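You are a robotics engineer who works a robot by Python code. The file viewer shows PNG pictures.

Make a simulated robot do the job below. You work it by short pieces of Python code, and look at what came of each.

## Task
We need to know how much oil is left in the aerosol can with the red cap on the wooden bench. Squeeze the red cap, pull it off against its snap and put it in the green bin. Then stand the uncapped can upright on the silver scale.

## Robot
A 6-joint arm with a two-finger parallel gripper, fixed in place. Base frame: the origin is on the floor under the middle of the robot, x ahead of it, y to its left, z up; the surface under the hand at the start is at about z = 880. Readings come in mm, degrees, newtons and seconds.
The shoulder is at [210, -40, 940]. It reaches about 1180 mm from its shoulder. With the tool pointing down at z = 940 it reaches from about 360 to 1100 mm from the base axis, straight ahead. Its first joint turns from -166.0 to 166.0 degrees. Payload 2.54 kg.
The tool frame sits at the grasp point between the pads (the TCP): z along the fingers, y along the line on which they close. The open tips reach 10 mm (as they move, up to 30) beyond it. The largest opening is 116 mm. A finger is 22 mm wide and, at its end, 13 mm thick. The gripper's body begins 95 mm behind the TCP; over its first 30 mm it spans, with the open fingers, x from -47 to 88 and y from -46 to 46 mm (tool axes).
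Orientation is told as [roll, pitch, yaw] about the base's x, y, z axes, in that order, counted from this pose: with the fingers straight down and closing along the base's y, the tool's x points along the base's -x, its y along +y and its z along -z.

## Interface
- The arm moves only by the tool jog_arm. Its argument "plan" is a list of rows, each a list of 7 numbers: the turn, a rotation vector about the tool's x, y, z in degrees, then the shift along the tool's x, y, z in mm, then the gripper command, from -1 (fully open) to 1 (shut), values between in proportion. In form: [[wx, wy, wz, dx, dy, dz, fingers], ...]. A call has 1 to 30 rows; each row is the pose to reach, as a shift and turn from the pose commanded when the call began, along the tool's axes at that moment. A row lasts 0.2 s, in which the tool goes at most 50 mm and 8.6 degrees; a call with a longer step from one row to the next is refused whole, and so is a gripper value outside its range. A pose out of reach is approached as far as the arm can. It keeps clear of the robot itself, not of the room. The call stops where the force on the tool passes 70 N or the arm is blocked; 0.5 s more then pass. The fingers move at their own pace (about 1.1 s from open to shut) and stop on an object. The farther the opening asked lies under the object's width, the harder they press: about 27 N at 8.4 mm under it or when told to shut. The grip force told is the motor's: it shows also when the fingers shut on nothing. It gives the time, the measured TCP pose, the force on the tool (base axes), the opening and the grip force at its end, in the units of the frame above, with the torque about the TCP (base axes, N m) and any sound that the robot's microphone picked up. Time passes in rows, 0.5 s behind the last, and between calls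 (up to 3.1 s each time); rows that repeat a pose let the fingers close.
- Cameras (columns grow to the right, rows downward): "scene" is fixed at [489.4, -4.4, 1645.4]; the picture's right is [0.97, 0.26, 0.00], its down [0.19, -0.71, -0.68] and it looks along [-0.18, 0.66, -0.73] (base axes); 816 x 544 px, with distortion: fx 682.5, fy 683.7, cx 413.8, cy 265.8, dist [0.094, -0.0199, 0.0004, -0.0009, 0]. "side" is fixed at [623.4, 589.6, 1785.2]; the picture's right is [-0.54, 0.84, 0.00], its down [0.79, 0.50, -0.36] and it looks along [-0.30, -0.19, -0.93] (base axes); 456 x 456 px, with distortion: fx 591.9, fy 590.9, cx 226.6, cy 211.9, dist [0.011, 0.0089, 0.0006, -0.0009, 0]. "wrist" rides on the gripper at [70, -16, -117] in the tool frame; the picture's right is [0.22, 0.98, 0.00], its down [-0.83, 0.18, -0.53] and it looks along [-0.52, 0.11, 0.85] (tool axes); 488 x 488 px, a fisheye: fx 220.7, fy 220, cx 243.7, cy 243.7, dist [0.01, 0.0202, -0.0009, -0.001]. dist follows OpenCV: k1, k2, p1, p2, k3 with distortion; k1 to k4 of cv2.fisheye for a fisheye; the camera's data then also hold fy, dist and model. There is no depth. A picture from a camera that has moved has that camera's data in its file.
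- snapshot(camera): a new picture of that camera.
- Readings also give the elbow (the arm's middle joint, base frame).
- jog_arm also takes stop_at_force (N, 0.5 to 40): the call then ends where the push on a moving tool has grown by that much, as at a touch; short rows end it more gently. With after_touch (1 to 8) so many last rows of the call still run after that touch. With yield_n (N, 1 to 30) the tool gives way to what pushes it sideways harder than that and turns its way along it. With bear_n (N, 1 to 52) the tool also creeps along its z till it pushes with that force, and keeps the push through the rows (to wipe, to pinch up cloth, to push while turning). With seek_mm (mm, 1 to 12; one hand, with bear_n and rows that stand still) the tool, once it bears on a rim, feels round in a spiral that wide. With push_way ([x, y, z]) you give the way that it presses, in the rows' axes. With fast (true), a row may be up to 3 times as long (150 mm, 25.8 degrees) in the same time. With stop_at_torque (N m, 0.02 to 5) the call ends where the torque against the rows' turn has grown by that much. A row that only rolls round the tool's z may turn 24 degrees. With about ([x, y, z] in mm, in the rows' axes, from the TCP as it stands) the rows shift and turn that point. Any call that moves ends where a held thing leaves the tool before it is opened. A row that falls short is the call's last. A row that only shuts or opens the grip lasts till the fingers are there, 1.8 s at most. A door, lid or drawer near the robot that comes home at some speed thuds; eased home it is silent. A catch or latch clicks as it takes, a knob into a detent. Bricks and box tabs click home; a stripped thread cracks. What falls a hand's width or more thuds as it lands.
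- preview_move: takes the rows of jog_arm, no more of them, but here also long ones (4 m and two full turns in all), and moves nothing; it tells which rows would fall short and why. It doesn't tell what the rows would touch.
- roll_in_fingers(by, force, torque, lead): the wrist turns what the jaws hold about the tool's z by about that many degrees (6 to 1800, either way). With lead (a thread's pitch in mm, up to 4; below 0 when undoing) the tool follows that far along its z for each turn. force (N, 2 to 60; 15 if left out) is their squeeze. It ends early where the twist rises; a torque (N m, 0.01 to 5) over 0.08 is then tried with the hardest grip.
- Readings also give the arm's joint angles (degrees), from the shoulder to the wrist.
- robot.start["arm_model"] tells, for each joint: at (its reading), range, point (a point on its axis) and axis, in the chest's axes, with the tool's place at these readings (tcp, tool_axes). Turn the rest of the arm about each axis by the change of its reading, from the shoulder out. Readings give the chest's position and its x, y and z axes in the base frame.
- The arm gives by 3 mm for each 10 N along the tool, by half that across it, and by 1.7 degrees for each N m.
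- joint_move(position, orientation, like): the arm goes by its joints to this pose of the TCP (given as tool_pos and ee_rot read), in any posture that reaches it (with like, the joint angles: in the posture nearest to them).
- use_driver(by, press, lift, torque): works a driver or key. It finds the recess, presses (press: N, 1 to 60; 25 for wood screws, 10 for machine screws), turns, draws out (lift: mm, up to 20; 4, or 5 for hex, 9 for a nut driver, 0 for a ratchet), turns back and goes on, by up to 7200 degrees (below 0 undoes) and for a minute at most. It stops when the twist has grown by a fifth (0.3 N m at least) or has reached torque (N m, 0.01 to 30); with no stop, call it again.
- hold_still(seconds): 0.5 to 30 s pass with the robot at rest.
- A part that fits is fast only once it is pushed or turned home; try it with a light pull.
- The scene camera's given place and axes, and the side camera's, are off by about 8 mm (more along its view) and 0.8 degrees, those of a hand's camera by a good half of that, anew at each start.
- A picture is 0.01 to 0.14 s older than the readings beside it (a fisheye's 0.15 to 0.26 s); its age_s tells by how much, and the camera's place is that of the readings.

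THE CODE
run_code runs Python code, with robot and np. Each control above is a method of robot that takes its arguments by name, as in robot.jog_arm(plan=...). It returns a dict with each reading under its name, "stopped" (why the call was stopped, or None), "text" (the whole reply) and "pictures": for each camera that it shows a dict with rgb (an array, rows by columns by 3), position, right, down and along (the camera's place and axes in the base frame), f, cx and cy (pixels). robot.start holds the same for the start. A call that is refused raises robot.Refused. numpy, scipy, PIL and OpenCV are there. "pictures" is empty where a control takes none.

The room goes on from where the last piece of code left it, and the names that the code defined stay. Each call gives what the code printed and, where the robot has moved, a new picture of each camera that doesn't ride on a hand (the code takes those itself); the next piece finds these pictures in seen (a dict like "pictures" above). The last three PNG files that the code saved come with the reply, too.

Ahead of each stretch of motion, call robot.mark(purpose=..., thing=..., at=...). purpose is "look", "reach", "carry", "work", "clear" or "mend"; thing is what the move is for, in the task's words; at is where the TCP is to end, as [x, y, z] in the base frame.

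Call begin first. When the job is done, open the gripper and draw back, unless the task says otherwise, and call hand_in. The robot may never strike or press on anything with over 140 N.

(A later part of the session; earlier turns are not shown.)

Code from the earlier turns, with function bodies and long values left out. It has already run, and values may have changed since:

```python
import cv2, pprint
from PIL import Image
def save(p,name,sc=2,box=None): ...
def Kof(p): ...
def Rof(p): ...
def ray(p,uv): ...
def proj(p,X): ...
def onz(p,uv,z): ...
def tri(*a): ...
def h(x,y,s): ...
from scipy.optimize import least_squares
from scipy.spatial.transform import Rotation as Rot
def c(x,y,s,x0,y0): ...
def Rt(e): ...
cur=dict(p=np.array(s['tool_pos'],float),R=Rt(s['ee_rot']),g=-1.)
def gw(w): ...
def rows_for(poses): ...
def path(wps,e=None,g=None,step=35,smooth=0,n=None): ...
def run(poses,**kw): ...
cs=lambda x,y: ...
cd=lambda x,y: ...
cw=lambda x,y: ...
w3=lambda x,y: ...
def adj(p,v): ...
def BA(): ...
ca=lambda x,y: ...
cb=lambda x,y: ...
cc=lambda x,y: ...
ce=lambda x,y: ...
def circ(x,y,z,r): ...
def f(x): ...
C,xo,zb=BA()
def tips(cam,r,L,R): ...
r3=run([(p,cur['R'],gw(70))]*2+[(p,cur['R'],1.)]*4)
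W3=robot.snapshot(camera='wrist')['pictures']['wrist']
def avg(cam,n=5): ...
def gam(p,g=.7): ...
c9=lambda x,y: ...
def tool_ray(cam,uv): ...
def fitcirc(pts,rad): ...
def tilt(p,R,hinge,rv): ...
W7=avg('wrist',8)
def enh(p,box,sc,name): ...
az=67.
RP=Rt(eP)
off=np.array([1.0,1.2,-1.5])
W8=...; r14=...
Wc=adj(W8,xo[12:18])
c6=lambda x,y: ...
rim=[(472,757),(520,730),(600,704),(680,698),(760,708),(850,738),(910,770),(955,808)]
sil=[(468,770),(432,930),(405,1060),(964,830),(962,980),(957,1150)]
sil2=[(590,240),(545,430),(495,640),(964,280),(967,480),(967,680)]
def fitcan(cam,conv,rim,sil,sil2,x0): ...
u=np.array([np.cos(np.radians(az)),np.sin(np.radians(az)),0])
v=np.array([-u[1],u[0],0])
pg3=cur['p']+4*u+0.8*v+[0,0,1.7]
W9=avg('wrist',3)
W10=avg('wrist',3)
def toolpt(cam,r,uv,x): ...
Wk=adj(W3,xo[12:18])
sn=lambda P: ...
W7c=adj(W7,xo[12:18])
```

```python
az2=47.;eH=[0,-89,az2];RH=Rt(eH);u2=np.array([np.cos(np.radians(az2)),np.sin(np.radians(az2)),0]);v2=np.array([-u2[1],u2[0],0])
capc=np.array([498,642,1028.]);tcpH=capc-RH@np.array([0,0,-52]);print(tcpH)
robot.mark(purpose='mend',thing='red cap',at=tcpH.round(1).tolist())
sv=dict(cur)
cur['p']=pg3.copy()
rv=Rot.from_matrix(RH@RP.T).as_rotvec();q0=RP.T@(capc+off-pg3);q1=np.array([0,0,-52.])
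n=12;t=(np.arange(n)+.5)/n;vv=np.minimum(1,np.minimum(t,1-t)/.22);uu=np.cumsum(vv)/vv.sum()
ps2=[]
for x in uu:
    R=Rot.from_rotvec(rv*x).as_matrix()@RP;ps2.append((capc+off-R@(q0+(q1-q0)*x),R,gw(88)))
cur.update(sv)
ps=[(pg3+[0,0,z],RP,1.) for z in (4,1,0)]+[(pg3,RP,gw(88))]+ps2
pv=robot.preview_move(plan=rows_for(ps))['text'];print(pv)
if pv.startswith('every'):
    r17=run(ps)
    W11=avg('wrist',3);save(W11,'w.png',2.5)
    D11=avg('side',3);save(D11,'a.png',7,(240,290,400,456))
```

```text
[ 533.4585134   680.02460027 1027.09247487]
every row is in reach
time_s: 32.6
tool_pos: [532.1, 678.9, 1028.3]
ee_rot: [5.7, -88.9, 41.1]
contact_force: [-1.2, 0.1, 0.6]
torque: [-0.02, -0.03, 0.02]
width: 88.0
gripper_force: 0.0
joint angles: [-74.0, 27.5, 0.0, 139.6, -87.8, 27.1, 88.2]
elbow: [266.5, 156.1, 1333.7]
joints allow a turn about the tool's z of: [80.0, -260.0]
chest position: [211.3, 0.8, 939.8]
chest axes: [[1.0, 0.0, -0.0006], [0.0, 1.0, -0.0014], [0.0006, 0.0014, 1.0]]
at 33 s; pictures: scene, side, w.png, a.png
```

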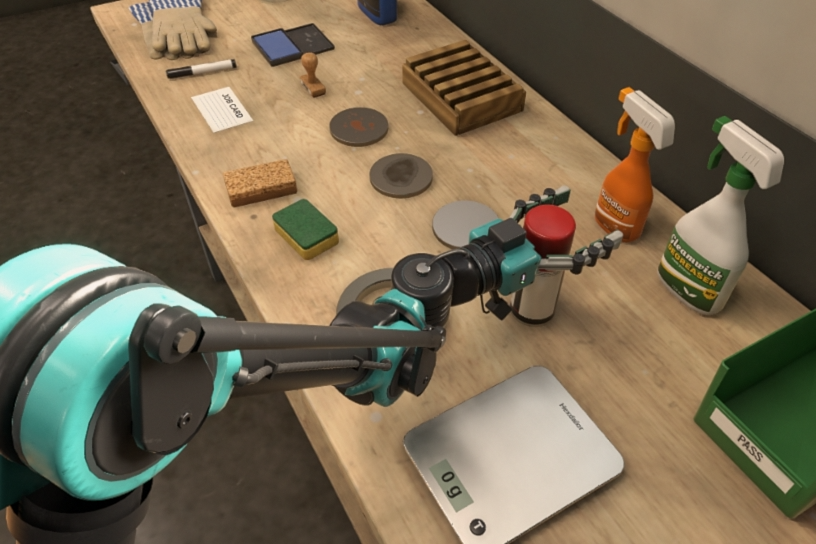

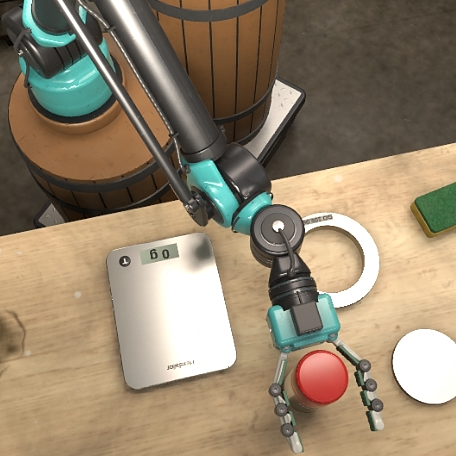

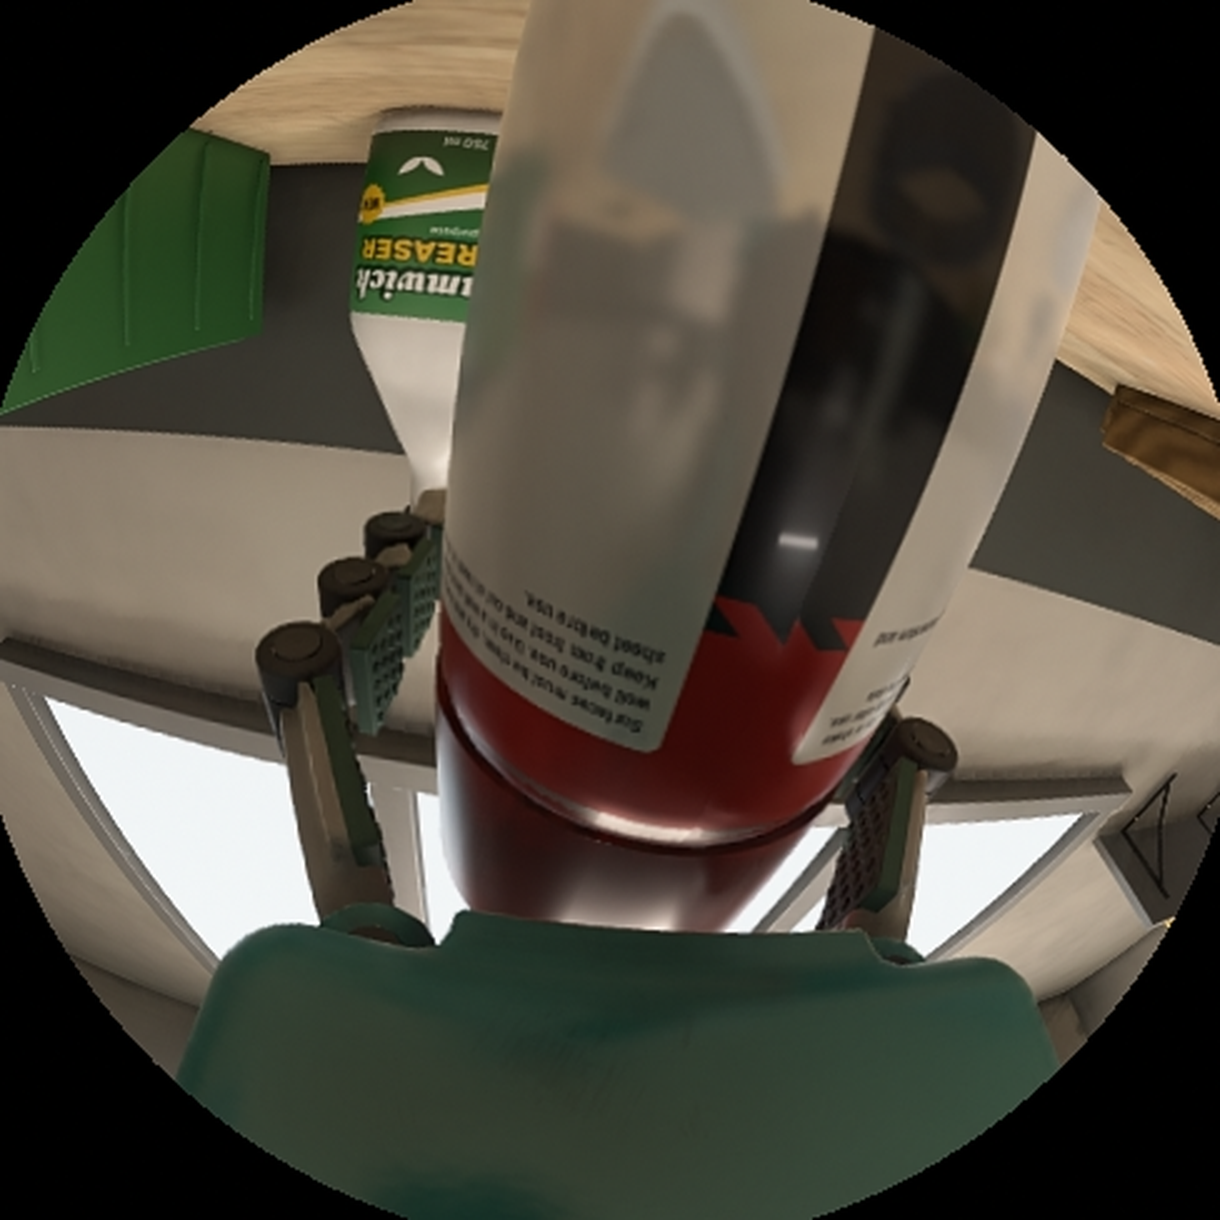

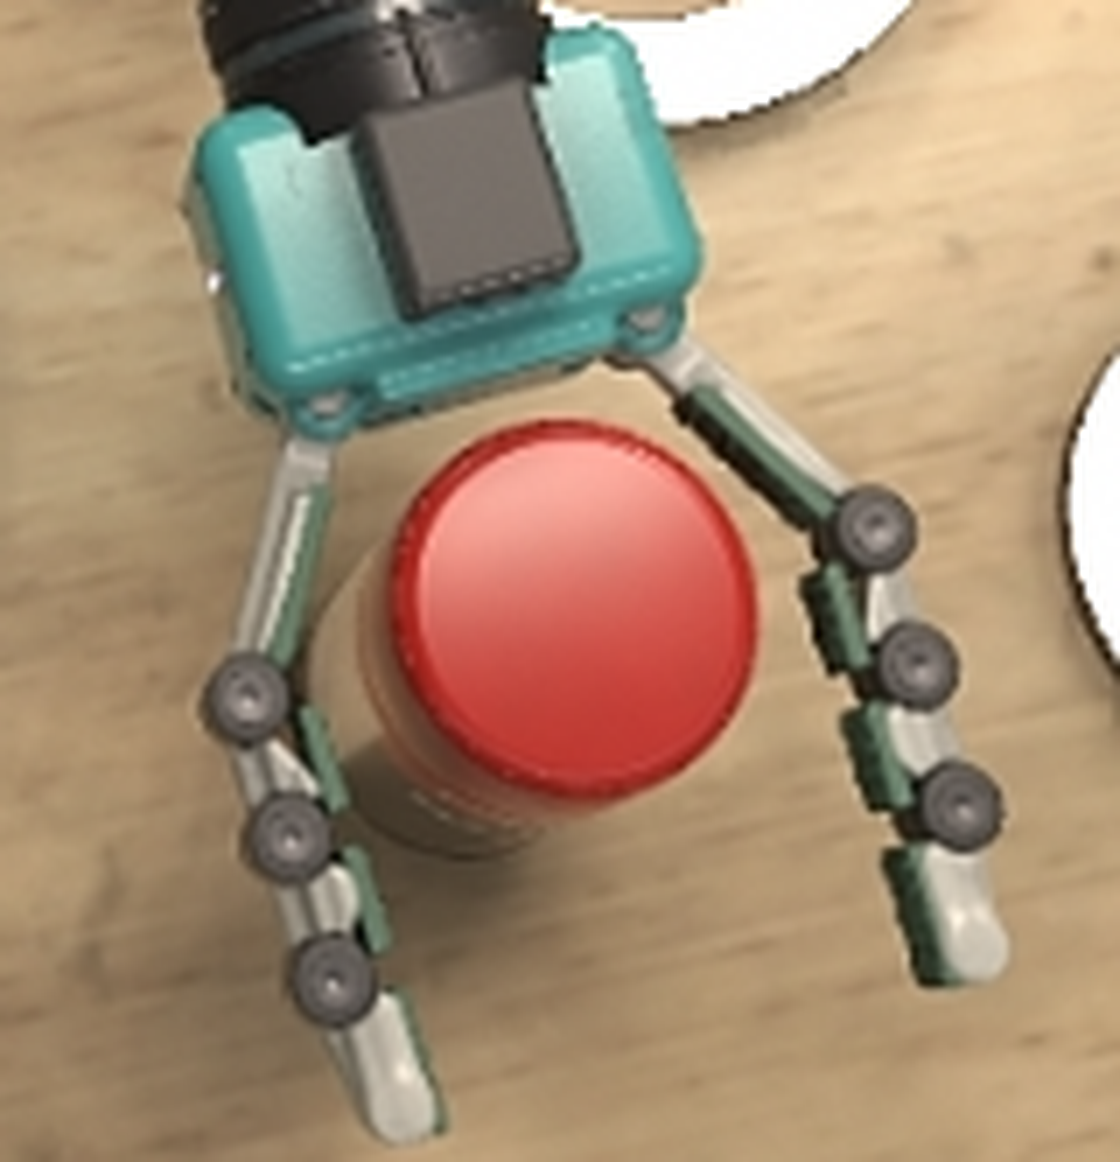

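```python
c7=lambda x,y:c(x,y,7,240,290)
kL=onz(C['D'],c7(246,696),1042);kR=onz(C['D'],c7(874,529),1042);ct=onz(C['D'],c7(574,609),1051.5)
pv_=[onz(C['D'],c7(*p),1044) for p in((326,404),(644,317))]
km=(kL+kR)/2
print('knuckle sep',np.linalg.norm(kL-kR),'cap rel knuckles u,v',(ct-km)@u2,(ct-km)@v2,'pivot',(np.mean(pv_,0)-km)@u2)
Wc=adj(W11,xo[12:18]);h25=lambda x,y:h(x,y,2.5)
cf=fitcan(Wc,h25,[(445,715),(490,775),(560,822),(640,847),(720,851),(790,830),(830,800)],[],[(525,20),(470,300),(443,600),(1095,200),(1000,500),(900,700)],[497,644,1008])
Rm=Rt(r17['ee_rot']);print(Rm.T@(cf-np.array(r17['tool_pos']))-[1.7,3.1,0])
```

```text
knuckle sep 115.17649786836063 cap rel knuckles u,v 0.6630567305427709 0.4764488280006633 pivot -44.74414170071412
[ 496.3  644.7 1011.6] [ 0.2  0.1  0.1 -0.1 -0.1 -0.2  0.1  0.2 -0.  -0.5 -0.7  0.1  0.6]
[ 15.9557631   -0.442059   -49.08433532]
at 33 s; pictures: none, as the robot has not moved
```

```python
pg4=cur['p']+8.5*u2
robot.mark(purpose='work',thing='red cap',at=(pg4-off+[0,0,9]).round(1).tolist())
r18=run([(pg4-3*u2,RH,gw(88)),(pg4,RH,gw(80)),(pg4,RH,gw(72))]+[(pg4,RH,1.)]*3)
D11=avg('side',3);save(D11,'a.png',7,(240,290,400,456))
r19=run([(pg4+[0,0,z],RH,1.) for z in (3,6,9)])
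W12=avg('wrist',3);save(W12,'w.png',2)
S12=avg('scene',3);save(S12,'b.png',6,(470,170,650,340))
```

```text
time_s: 35.3
tool_pos: [537.3, 685.3, 1027.6]
ee_rot: [5.6, -88.7, 41.2]
contact_force: [-0.8, 0.2, -0.4]
mean force: [-0.24, -0.32, 2.48]
torque: [0.02, -0.01, 0.0]
width: 59.0
gripper_force: 19.7
joint angles: [-73.6, 28.1, 0.0, 139.0, -87.3, 26.8, 87.7]
elbow: [271.4, 160.7, 1333.9]
joints allow a turn about the tool's z of: [80.0, -260.0]
chest position: [211.2, 0.6, 939.8]
chest axes: [[1.0, 0.0, -0.0005], [0.0, 1.0, -0.0012], [0.0005, 0.0012, 1.0]]
time_s: 36.5
tool_pos: [539.5, 687.8, 1036.0]
ee_rot: [0.8, -89.3, 46.2]
contact_force: [0.3, 0.3, -3.4]
torque: [0.14, -0.13, 0.01]
width: 59.0
gripper_force: 18.8
joint angles: [-73.5, 27.5, 0.0, 138.1, -88.7, 26.6, 88.9]
elbow: [268.1, 157.0, 1335.6]
joints allow a turn about the tool's z of: [80.0, -260.0]
chest position: [211.4, 0.9, 939.8]
chest axes: [[1.0, 0.0, -0.0007], [0.0, 1.0, -0.0015], [0.0007, 0.0015, 1.0]]
at 37 s; pictures: scene, side, a.png, w.png, b.png
```

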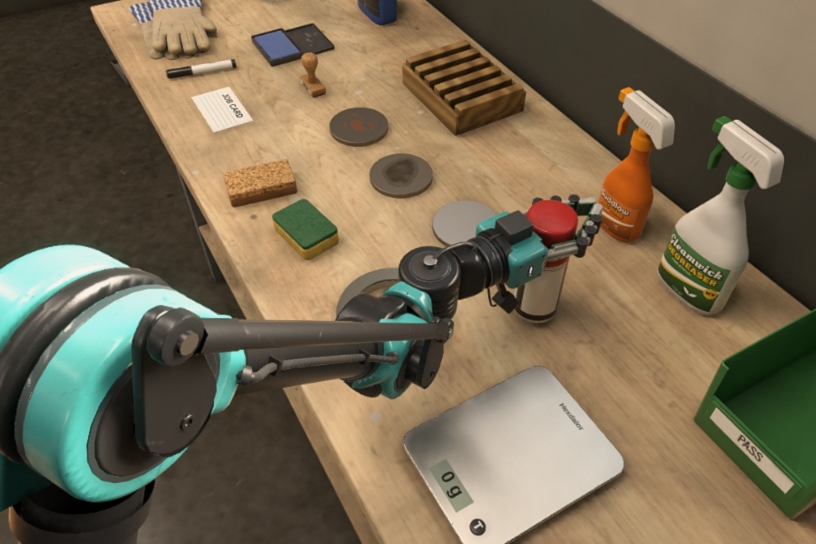

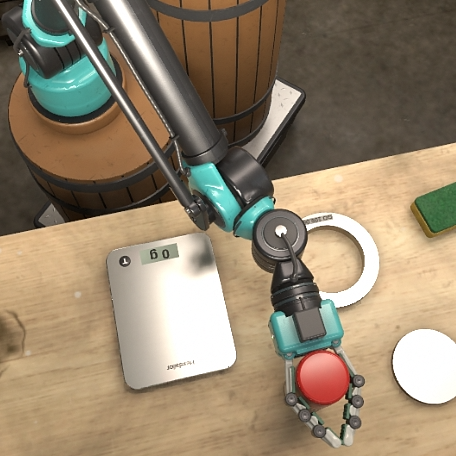

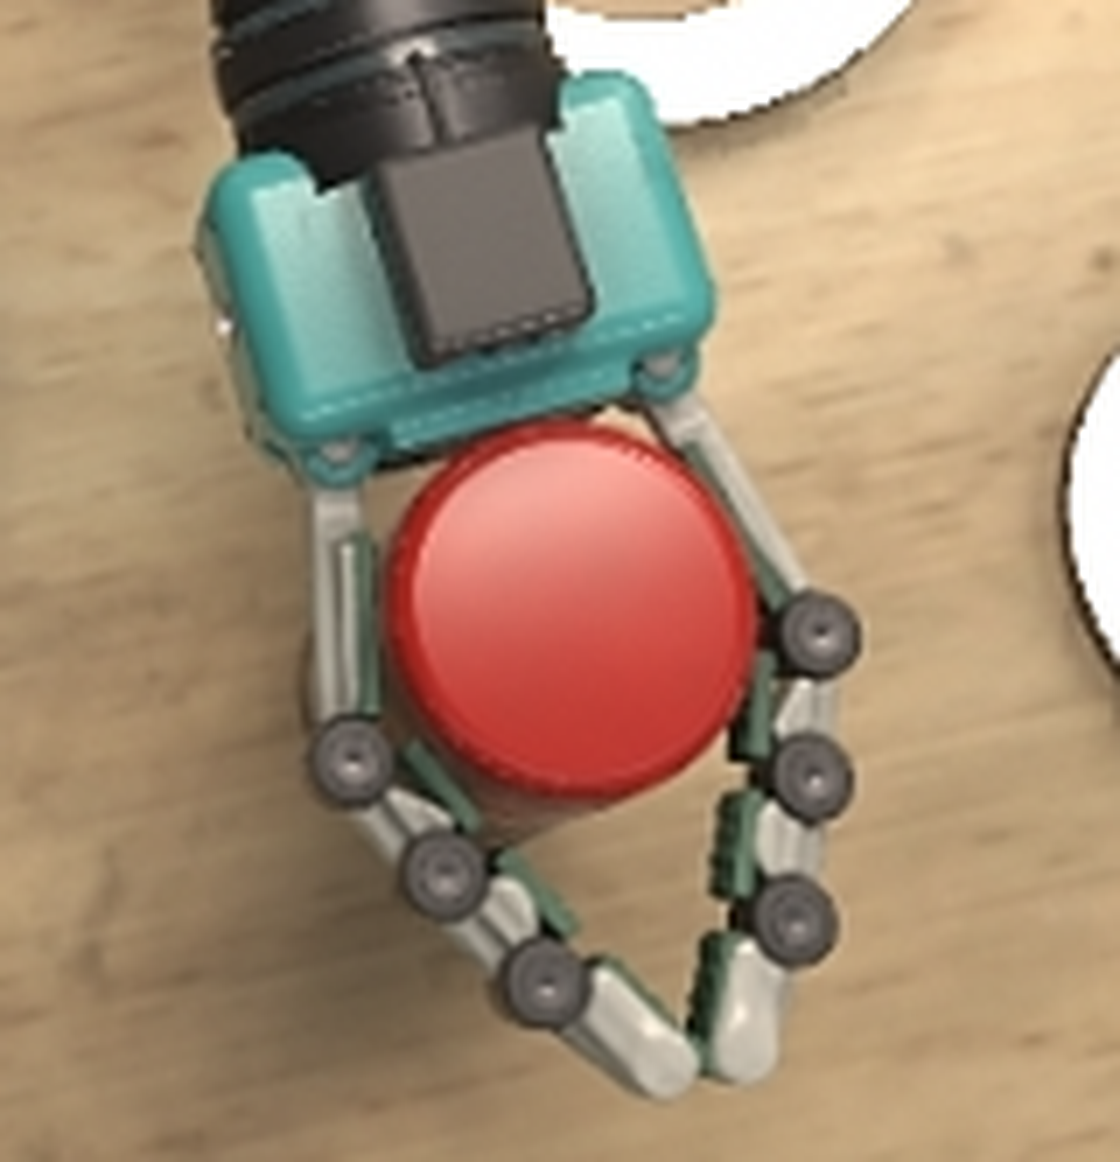

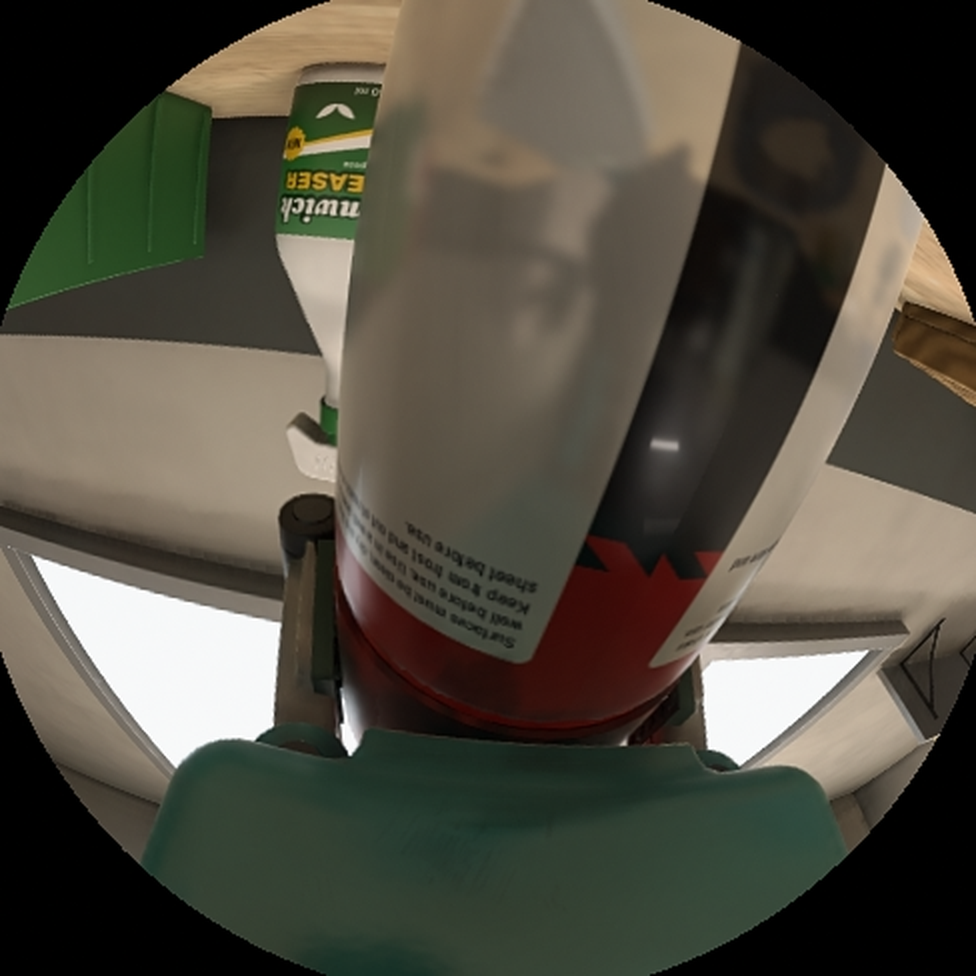

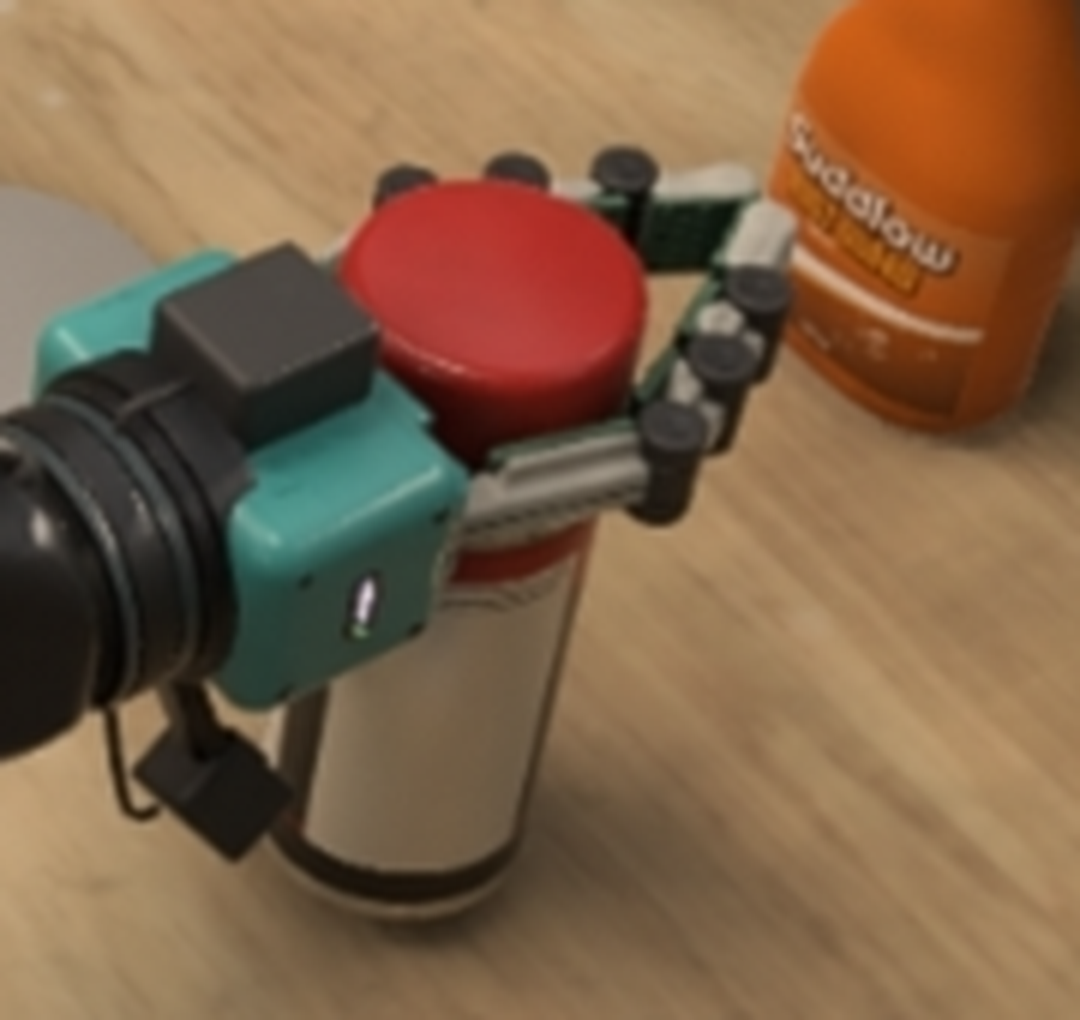

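```python
def XY(s_,n_,z=0): return np.array([(n_-s_)/2**.5,(n_+s_)/2**.5,z])
def ortho(cam,z,s0,s1,n0,n1,sc=1.6):
    ss=np.arange(s1,s0,-1/sc);nn=np.arange(n1,n0,-1/sc);Sg,Ng=np.meshgrid(ss,nn)
    P=np.c_[((Ng-Sg)/2**.5).ravel(),((Ng+Sg)/2**.5).ravel(),np.full(Sg.size,z)]
    uv=proj(cam,P).reshape(*Sg.shape,2).astype(np.float32)
    im=cv2.remap(np.asarray(cam['rgb']).astype(np.uint8),uv[...,0],uv[...,1],cv2.INTER_CUBIC)
    for s_ in range(int(np.ceil(s0/100))*100,s1,100):
        x=int((s1-s_)*sc);cv2.line(im,(x,0),(x,im.shape[0]),(0,255,255),1);cv2.putText(im,str(s_),(x+2,14),0,.5,(0,0,255),1)
    for n_ in range(int(np.ceil(n0/100))*100,n1,100):
        y=int((n1-n_)*sc);cv2.line(im,(0,y),(im.shape[1],y),(0,255,255),1);cv2.putText(im,str(n_),(2,y-2),0,.5,(0,0,255),1)
    return im
Sc=adj(S12,xo[:6])
Image.fromarray(np.vstack([ortho(Sc,zb,0,950,420,720),ortho(C['W0'],zb,0,950,420,720)])).save('a.png')
print('barrel foot',[onz(C['D'],h(*p,3),60).round() for p in((590,455),(680,458),(770,415),(808,345))])
print('barrel foot',[onz(C['W0'],h(*p,2),60).round() for p in((300,163),(345,163),(385,135),(399,90),(388,55))])
```

```text
barrel foot [array([-79.,  20.,  60.]), array([-129.,  105.,   60.]), array([-228.,  160.,   60.]), array([-326.,  149.,   60.])]
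barrel foot [array([ -56., -101.,   60.]), array([-63.,  32.,  60.]), array([-152.,  130.,   60.]), array([-286.,  142.,   60.]), array([-387.,   91.,   60.])]
at 37 s; pictures: a.png
```

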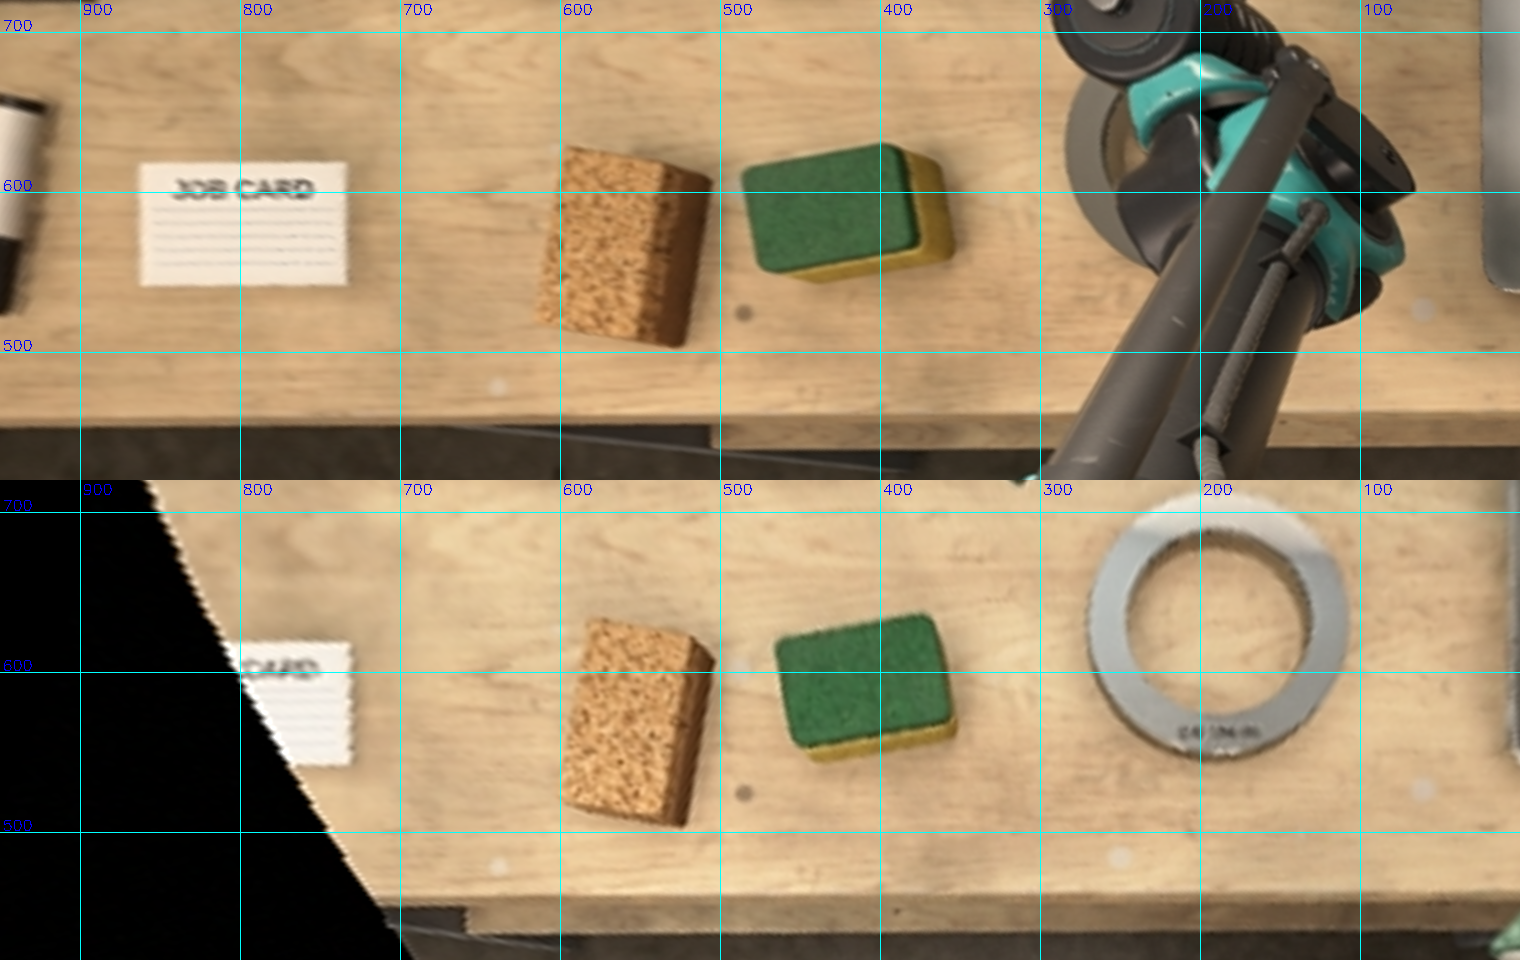

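```python
def swing(pt,p0,R0_,p1,R1,g,n):
    rv=Rot.from_matrix(R1@R0_.T).as_rotvec();q0=R0_.T@(pt-p0);q1=R1.T@(pt-p1)
    t=(np.arange(n)+.5)/n;vv=np.minimum(1,np.minimum(t,1-t)/.18);uu=np.cumsum(vv)/vv.sum();out=[]
    for x in uu:
        R=Rot.from_rotvec(rv*x).as_matrix()@R0_;out.append((pt-R@(q0+(q1-q0)*x),R,g))
    return out
nv=XY(0,1);sv_=XY(1,0);up=np.array([0,0,1.])
RT=Rt([0,0,90]);RE=np.array([-sv_,-up,nv]).T
pT=np.array([497.5,641.6,1039.5])+off
pE=XY(303,463-33-8,913)
print(robot.preview_move(plan=rows_for([(pT,RT,1),(XY(280,520,1100),Rot.from_rotvec(.5*Rot.from_matrix(RE@RT.T).as_rotvec()).as_matrix()@RT,1),(pE+60*up,RE,1),(pE-12*up,RE,1),(pE-70*nv,RE,1)]))['text'])
robot.mark(purpose='mend',thing='red cap',at=(pT-off).round(1).tolist())
r20=run([(pg4+[0,0,z],RH,1.) for z in (4,1,0)]+[(pg4,RH,gw(90))])
ps=swing(capc+off,pg4,RH,pT,RT,gw(90),16)
ps=ps[:-2]+[(p,R,gw(80)) for p,R,g in ps[-2:]]
pv=robot.preview_move(plan=rows_for(ps))['text'];print(pv)
if pv.startswith('every') and r20['width']>85:
    r21=run(ps)
    S8=avg('scene',3);save(S8,'a.png',5,(460,150,640,340))
    W13=avg('wrist',3);save(W13,'w.png',6,(130,100,370,330))
```

```text
every row is in reach
time_s: 38.2
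tool_pos: [539.3, 687.1, 1027.6]
ee_rot: [0.7, -89.0, 46.2]
contact_force: [-0.3, -0.9, -0.5]
torque: [0.04, 0.0, -0.02]
width: 89.5
gripper_force: 0.0
joint angles: [-73.5, 28.4, 0.0, 139.2, -88.2, 26.6, 88.5]
elbow: [269.1, 165.1, 1331.0]
joints allow a turn about the tool's z of: [80.0, -260.0]
chest position: [211.4, 0.8, 939.8]
chest axes: [[1.0, 0.0, -0.0006], [0.0, 1.0, -0.0014], [0.0006, 0.0014, 1.0]]
every row is in reach
time_s: 41.7
tool_pos: [498.6, 643.9, 1039.2]
ee_rot: [-0.1, -0.2, 90.1]
contact_force: [-0.5, 0.7, -0.8]
torque: [-0.02, 0.01, -0.05]
width: 79.7
gripper_force: 0.1
joint angles: [-67.1, 33.2, 0.0, 93.8, 0.0, 89.6, -23.0]
elbow: [306.7, 185.1, 1312.4]
joints allow a turn about the tool's z of: [190.0, -150.0]
chest position: [211.5, 1.2, 939.8]
chest axes: [[1.0, -0.0001, -0.0007], [0.0001, 1.0, -0.0018], [0.0007, 0.0018, 1.0]]
at 42 s; pictures: scene, side, a.png, w.png
```

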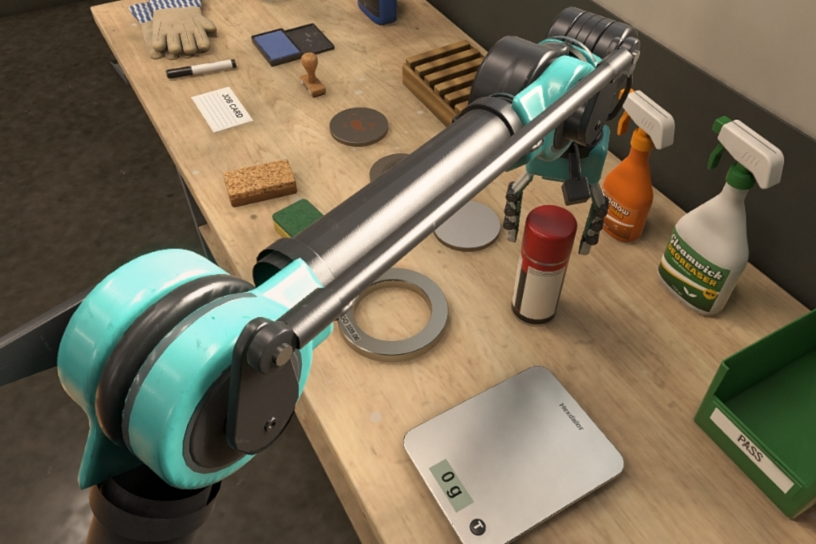

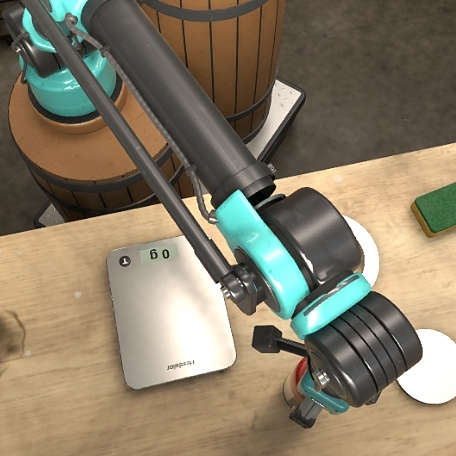

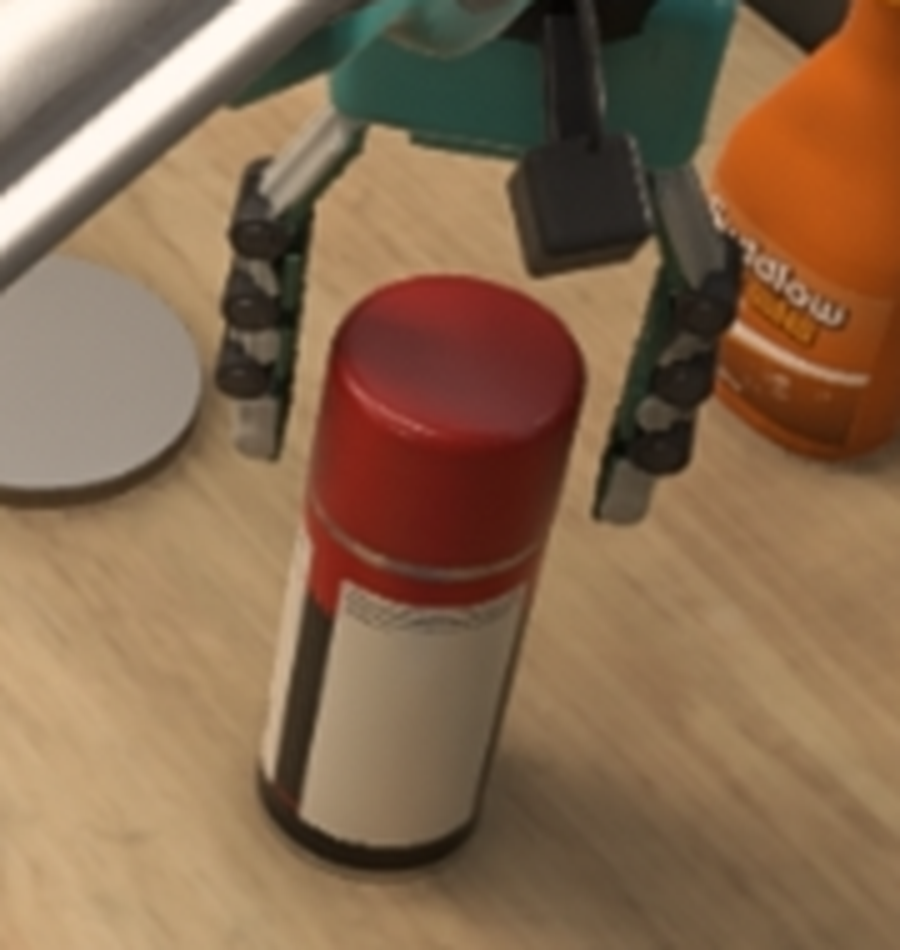

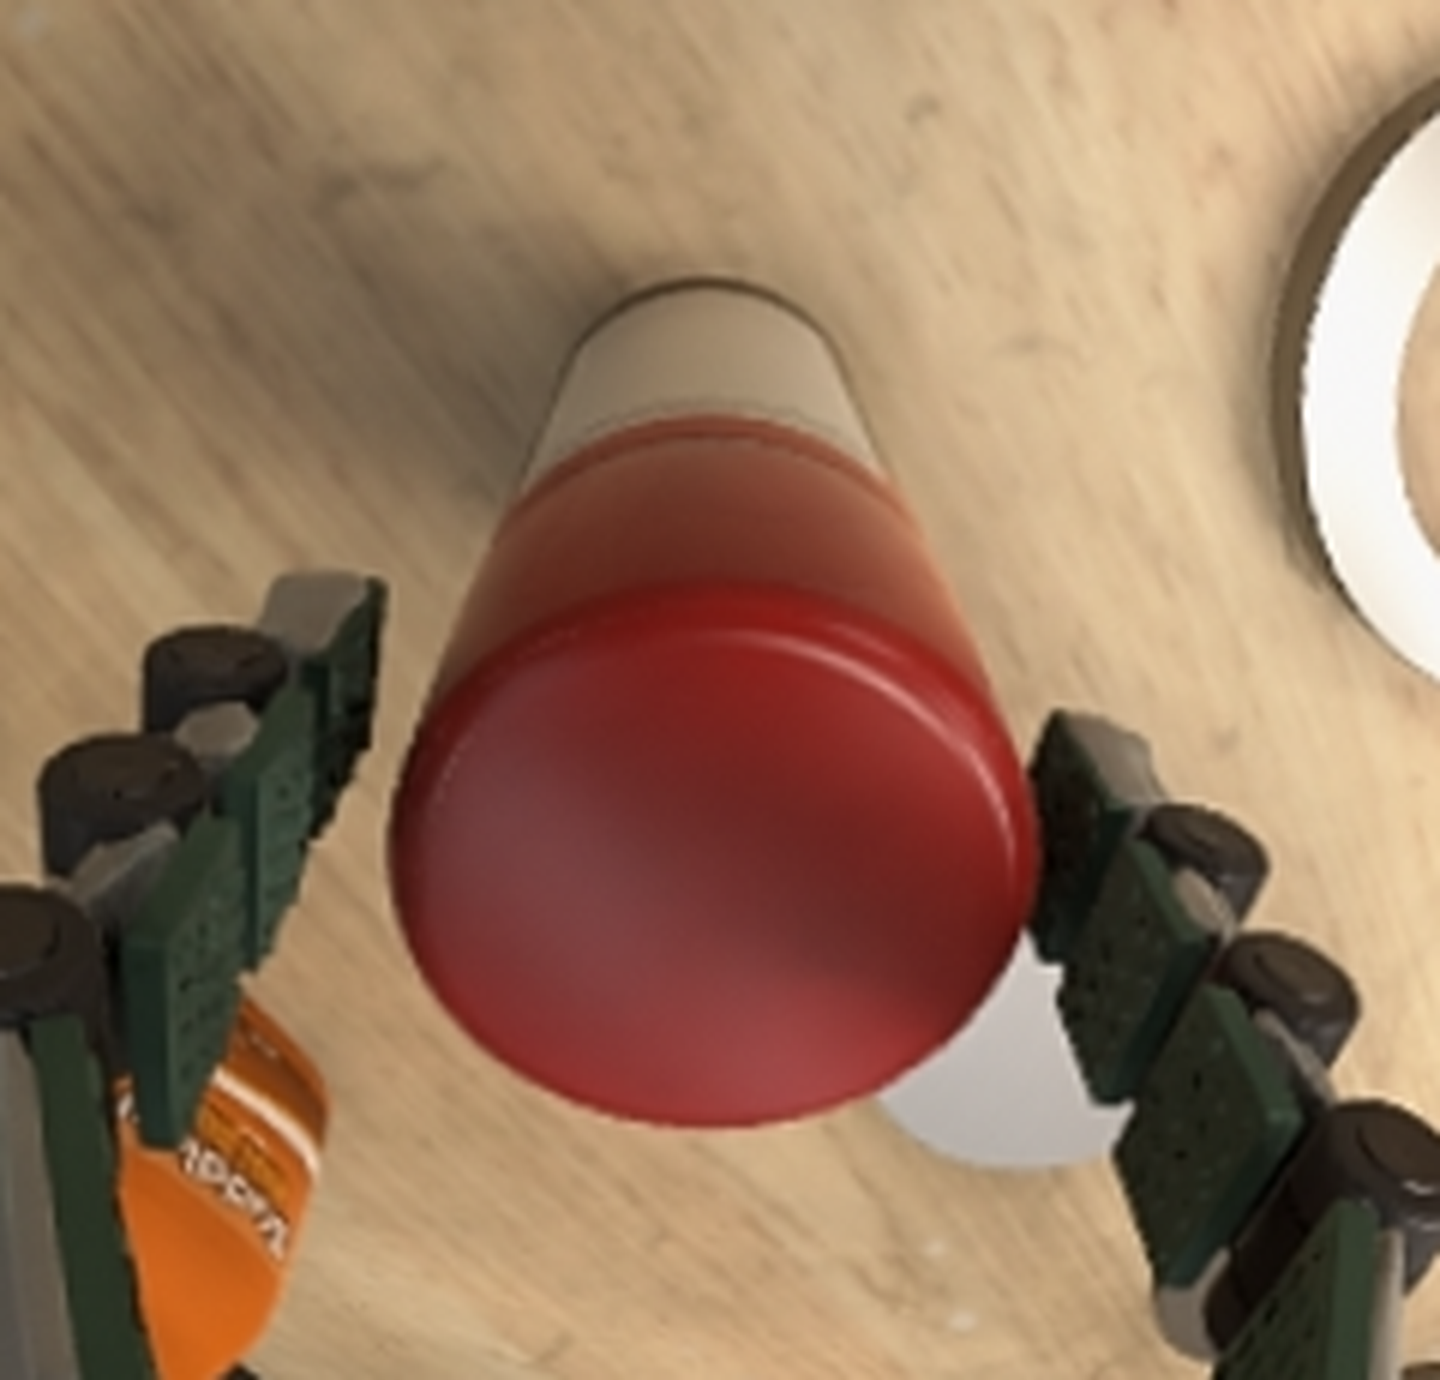

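```python
robot.mark(purpose='work',thing='red cap',at=[498.6,643.9,1041])
r22=robot.roll_in_fingers(by=-20,force=60,lead=-4)
print(r22['text'])
S8=avg('scene',3);save(S8,'a.png',5,(460,150,640,340))
```

```text
time_s: 44.5
tool_pos: [499.1, 641.3, 1040.2]
ee_rot: [-0.3, 0.0, 109.8]
contact_force: [-0.5, -0.2, 0.1]
mean force: [0.18, 0.07, -0.46]
torque: [-0.01, 0.02, 0.01]
width: 80.8
gripper_force: 0.1
joint angles: [-67.1, 33.2, 0.0, 93.7, -0.1, 89.7, -42.7]
elbow: [306.7, 185.1, 1312.4]
chest position: [211.4, 1.1, 939.8]
chest axes: [[1.0, 0.0, -0.0007], [0.0, 1.0, -0.0017], [0.0007, 0.0017, 1.0]]
fingers rolled: -20.0
strokes: 1
at 45 s; pictures: scene, side, a.png
```

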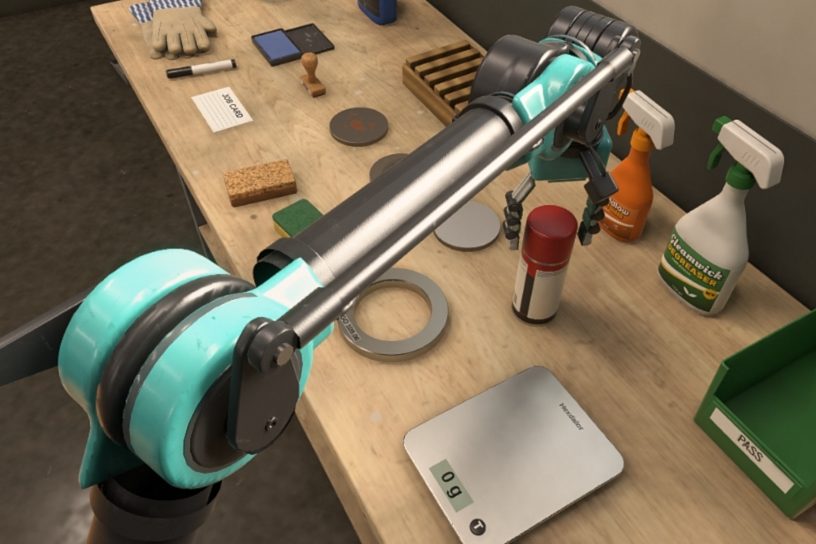

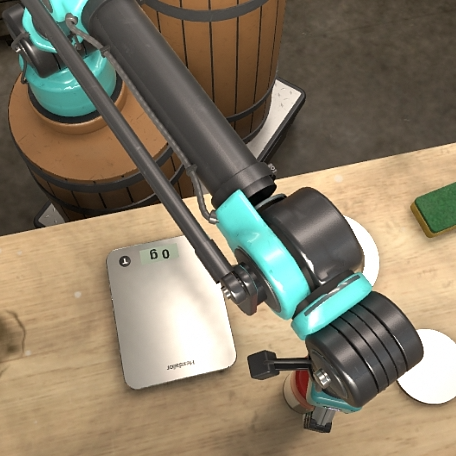

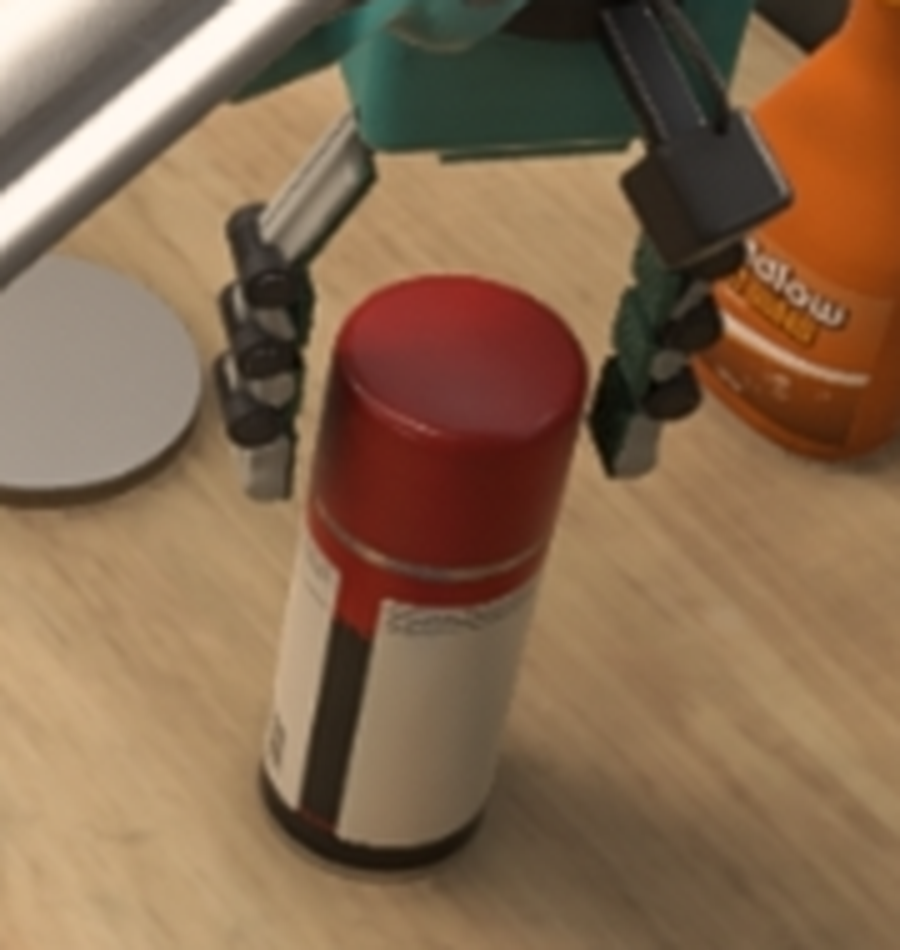

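```python
def sync(r): cur.update(p=np.array(r['tool_pos'],float),R=Rt(r['ee_rot']))
sync(r22)
robot.mark(purpose='work',thing='red cap',at=[499,642,1050])
p=cur['p']+[0,0.7,-1];R=cur['R']
r23=run([(p,R,1.)]*3+[(p+[0,0,z],R,1.) for z in (3,7,11)])
S8=avg('scene',3);save(S8,'a.png',5,(460,150,640,340))
W14=avg('wrist',3);save(W14,'w.png',9,(160,140,340,300))
```

```text
time_s: 46.3
tool_pos: [498.7, 642.9, 1049.6]
ee_rot: [-0.1, 0.0, 110.0]
contact_force: [-0.8, -0.4, -3.2]
torque: [0.05, 0.01, 0.01]
width: 65.3
gripper_force: 26.1
joint angles: [-67.1, 33.3, 0.0, 92.1, -0.1, 89.9, -42.8]
elbow: [306.0, 183.0, 1312.2]
joints allow a turn about the tool's z of: [210.0, -130.0]
chest position: [211.5, 1.2, 939.7]
chest axes: [[1.0, 0.0, -0.0007], [0.0, 1.0, -0.0018], [0.0007, 0.0018, 1.0]]
at 46 s; pictures: scene, side, a.png, w.png
```

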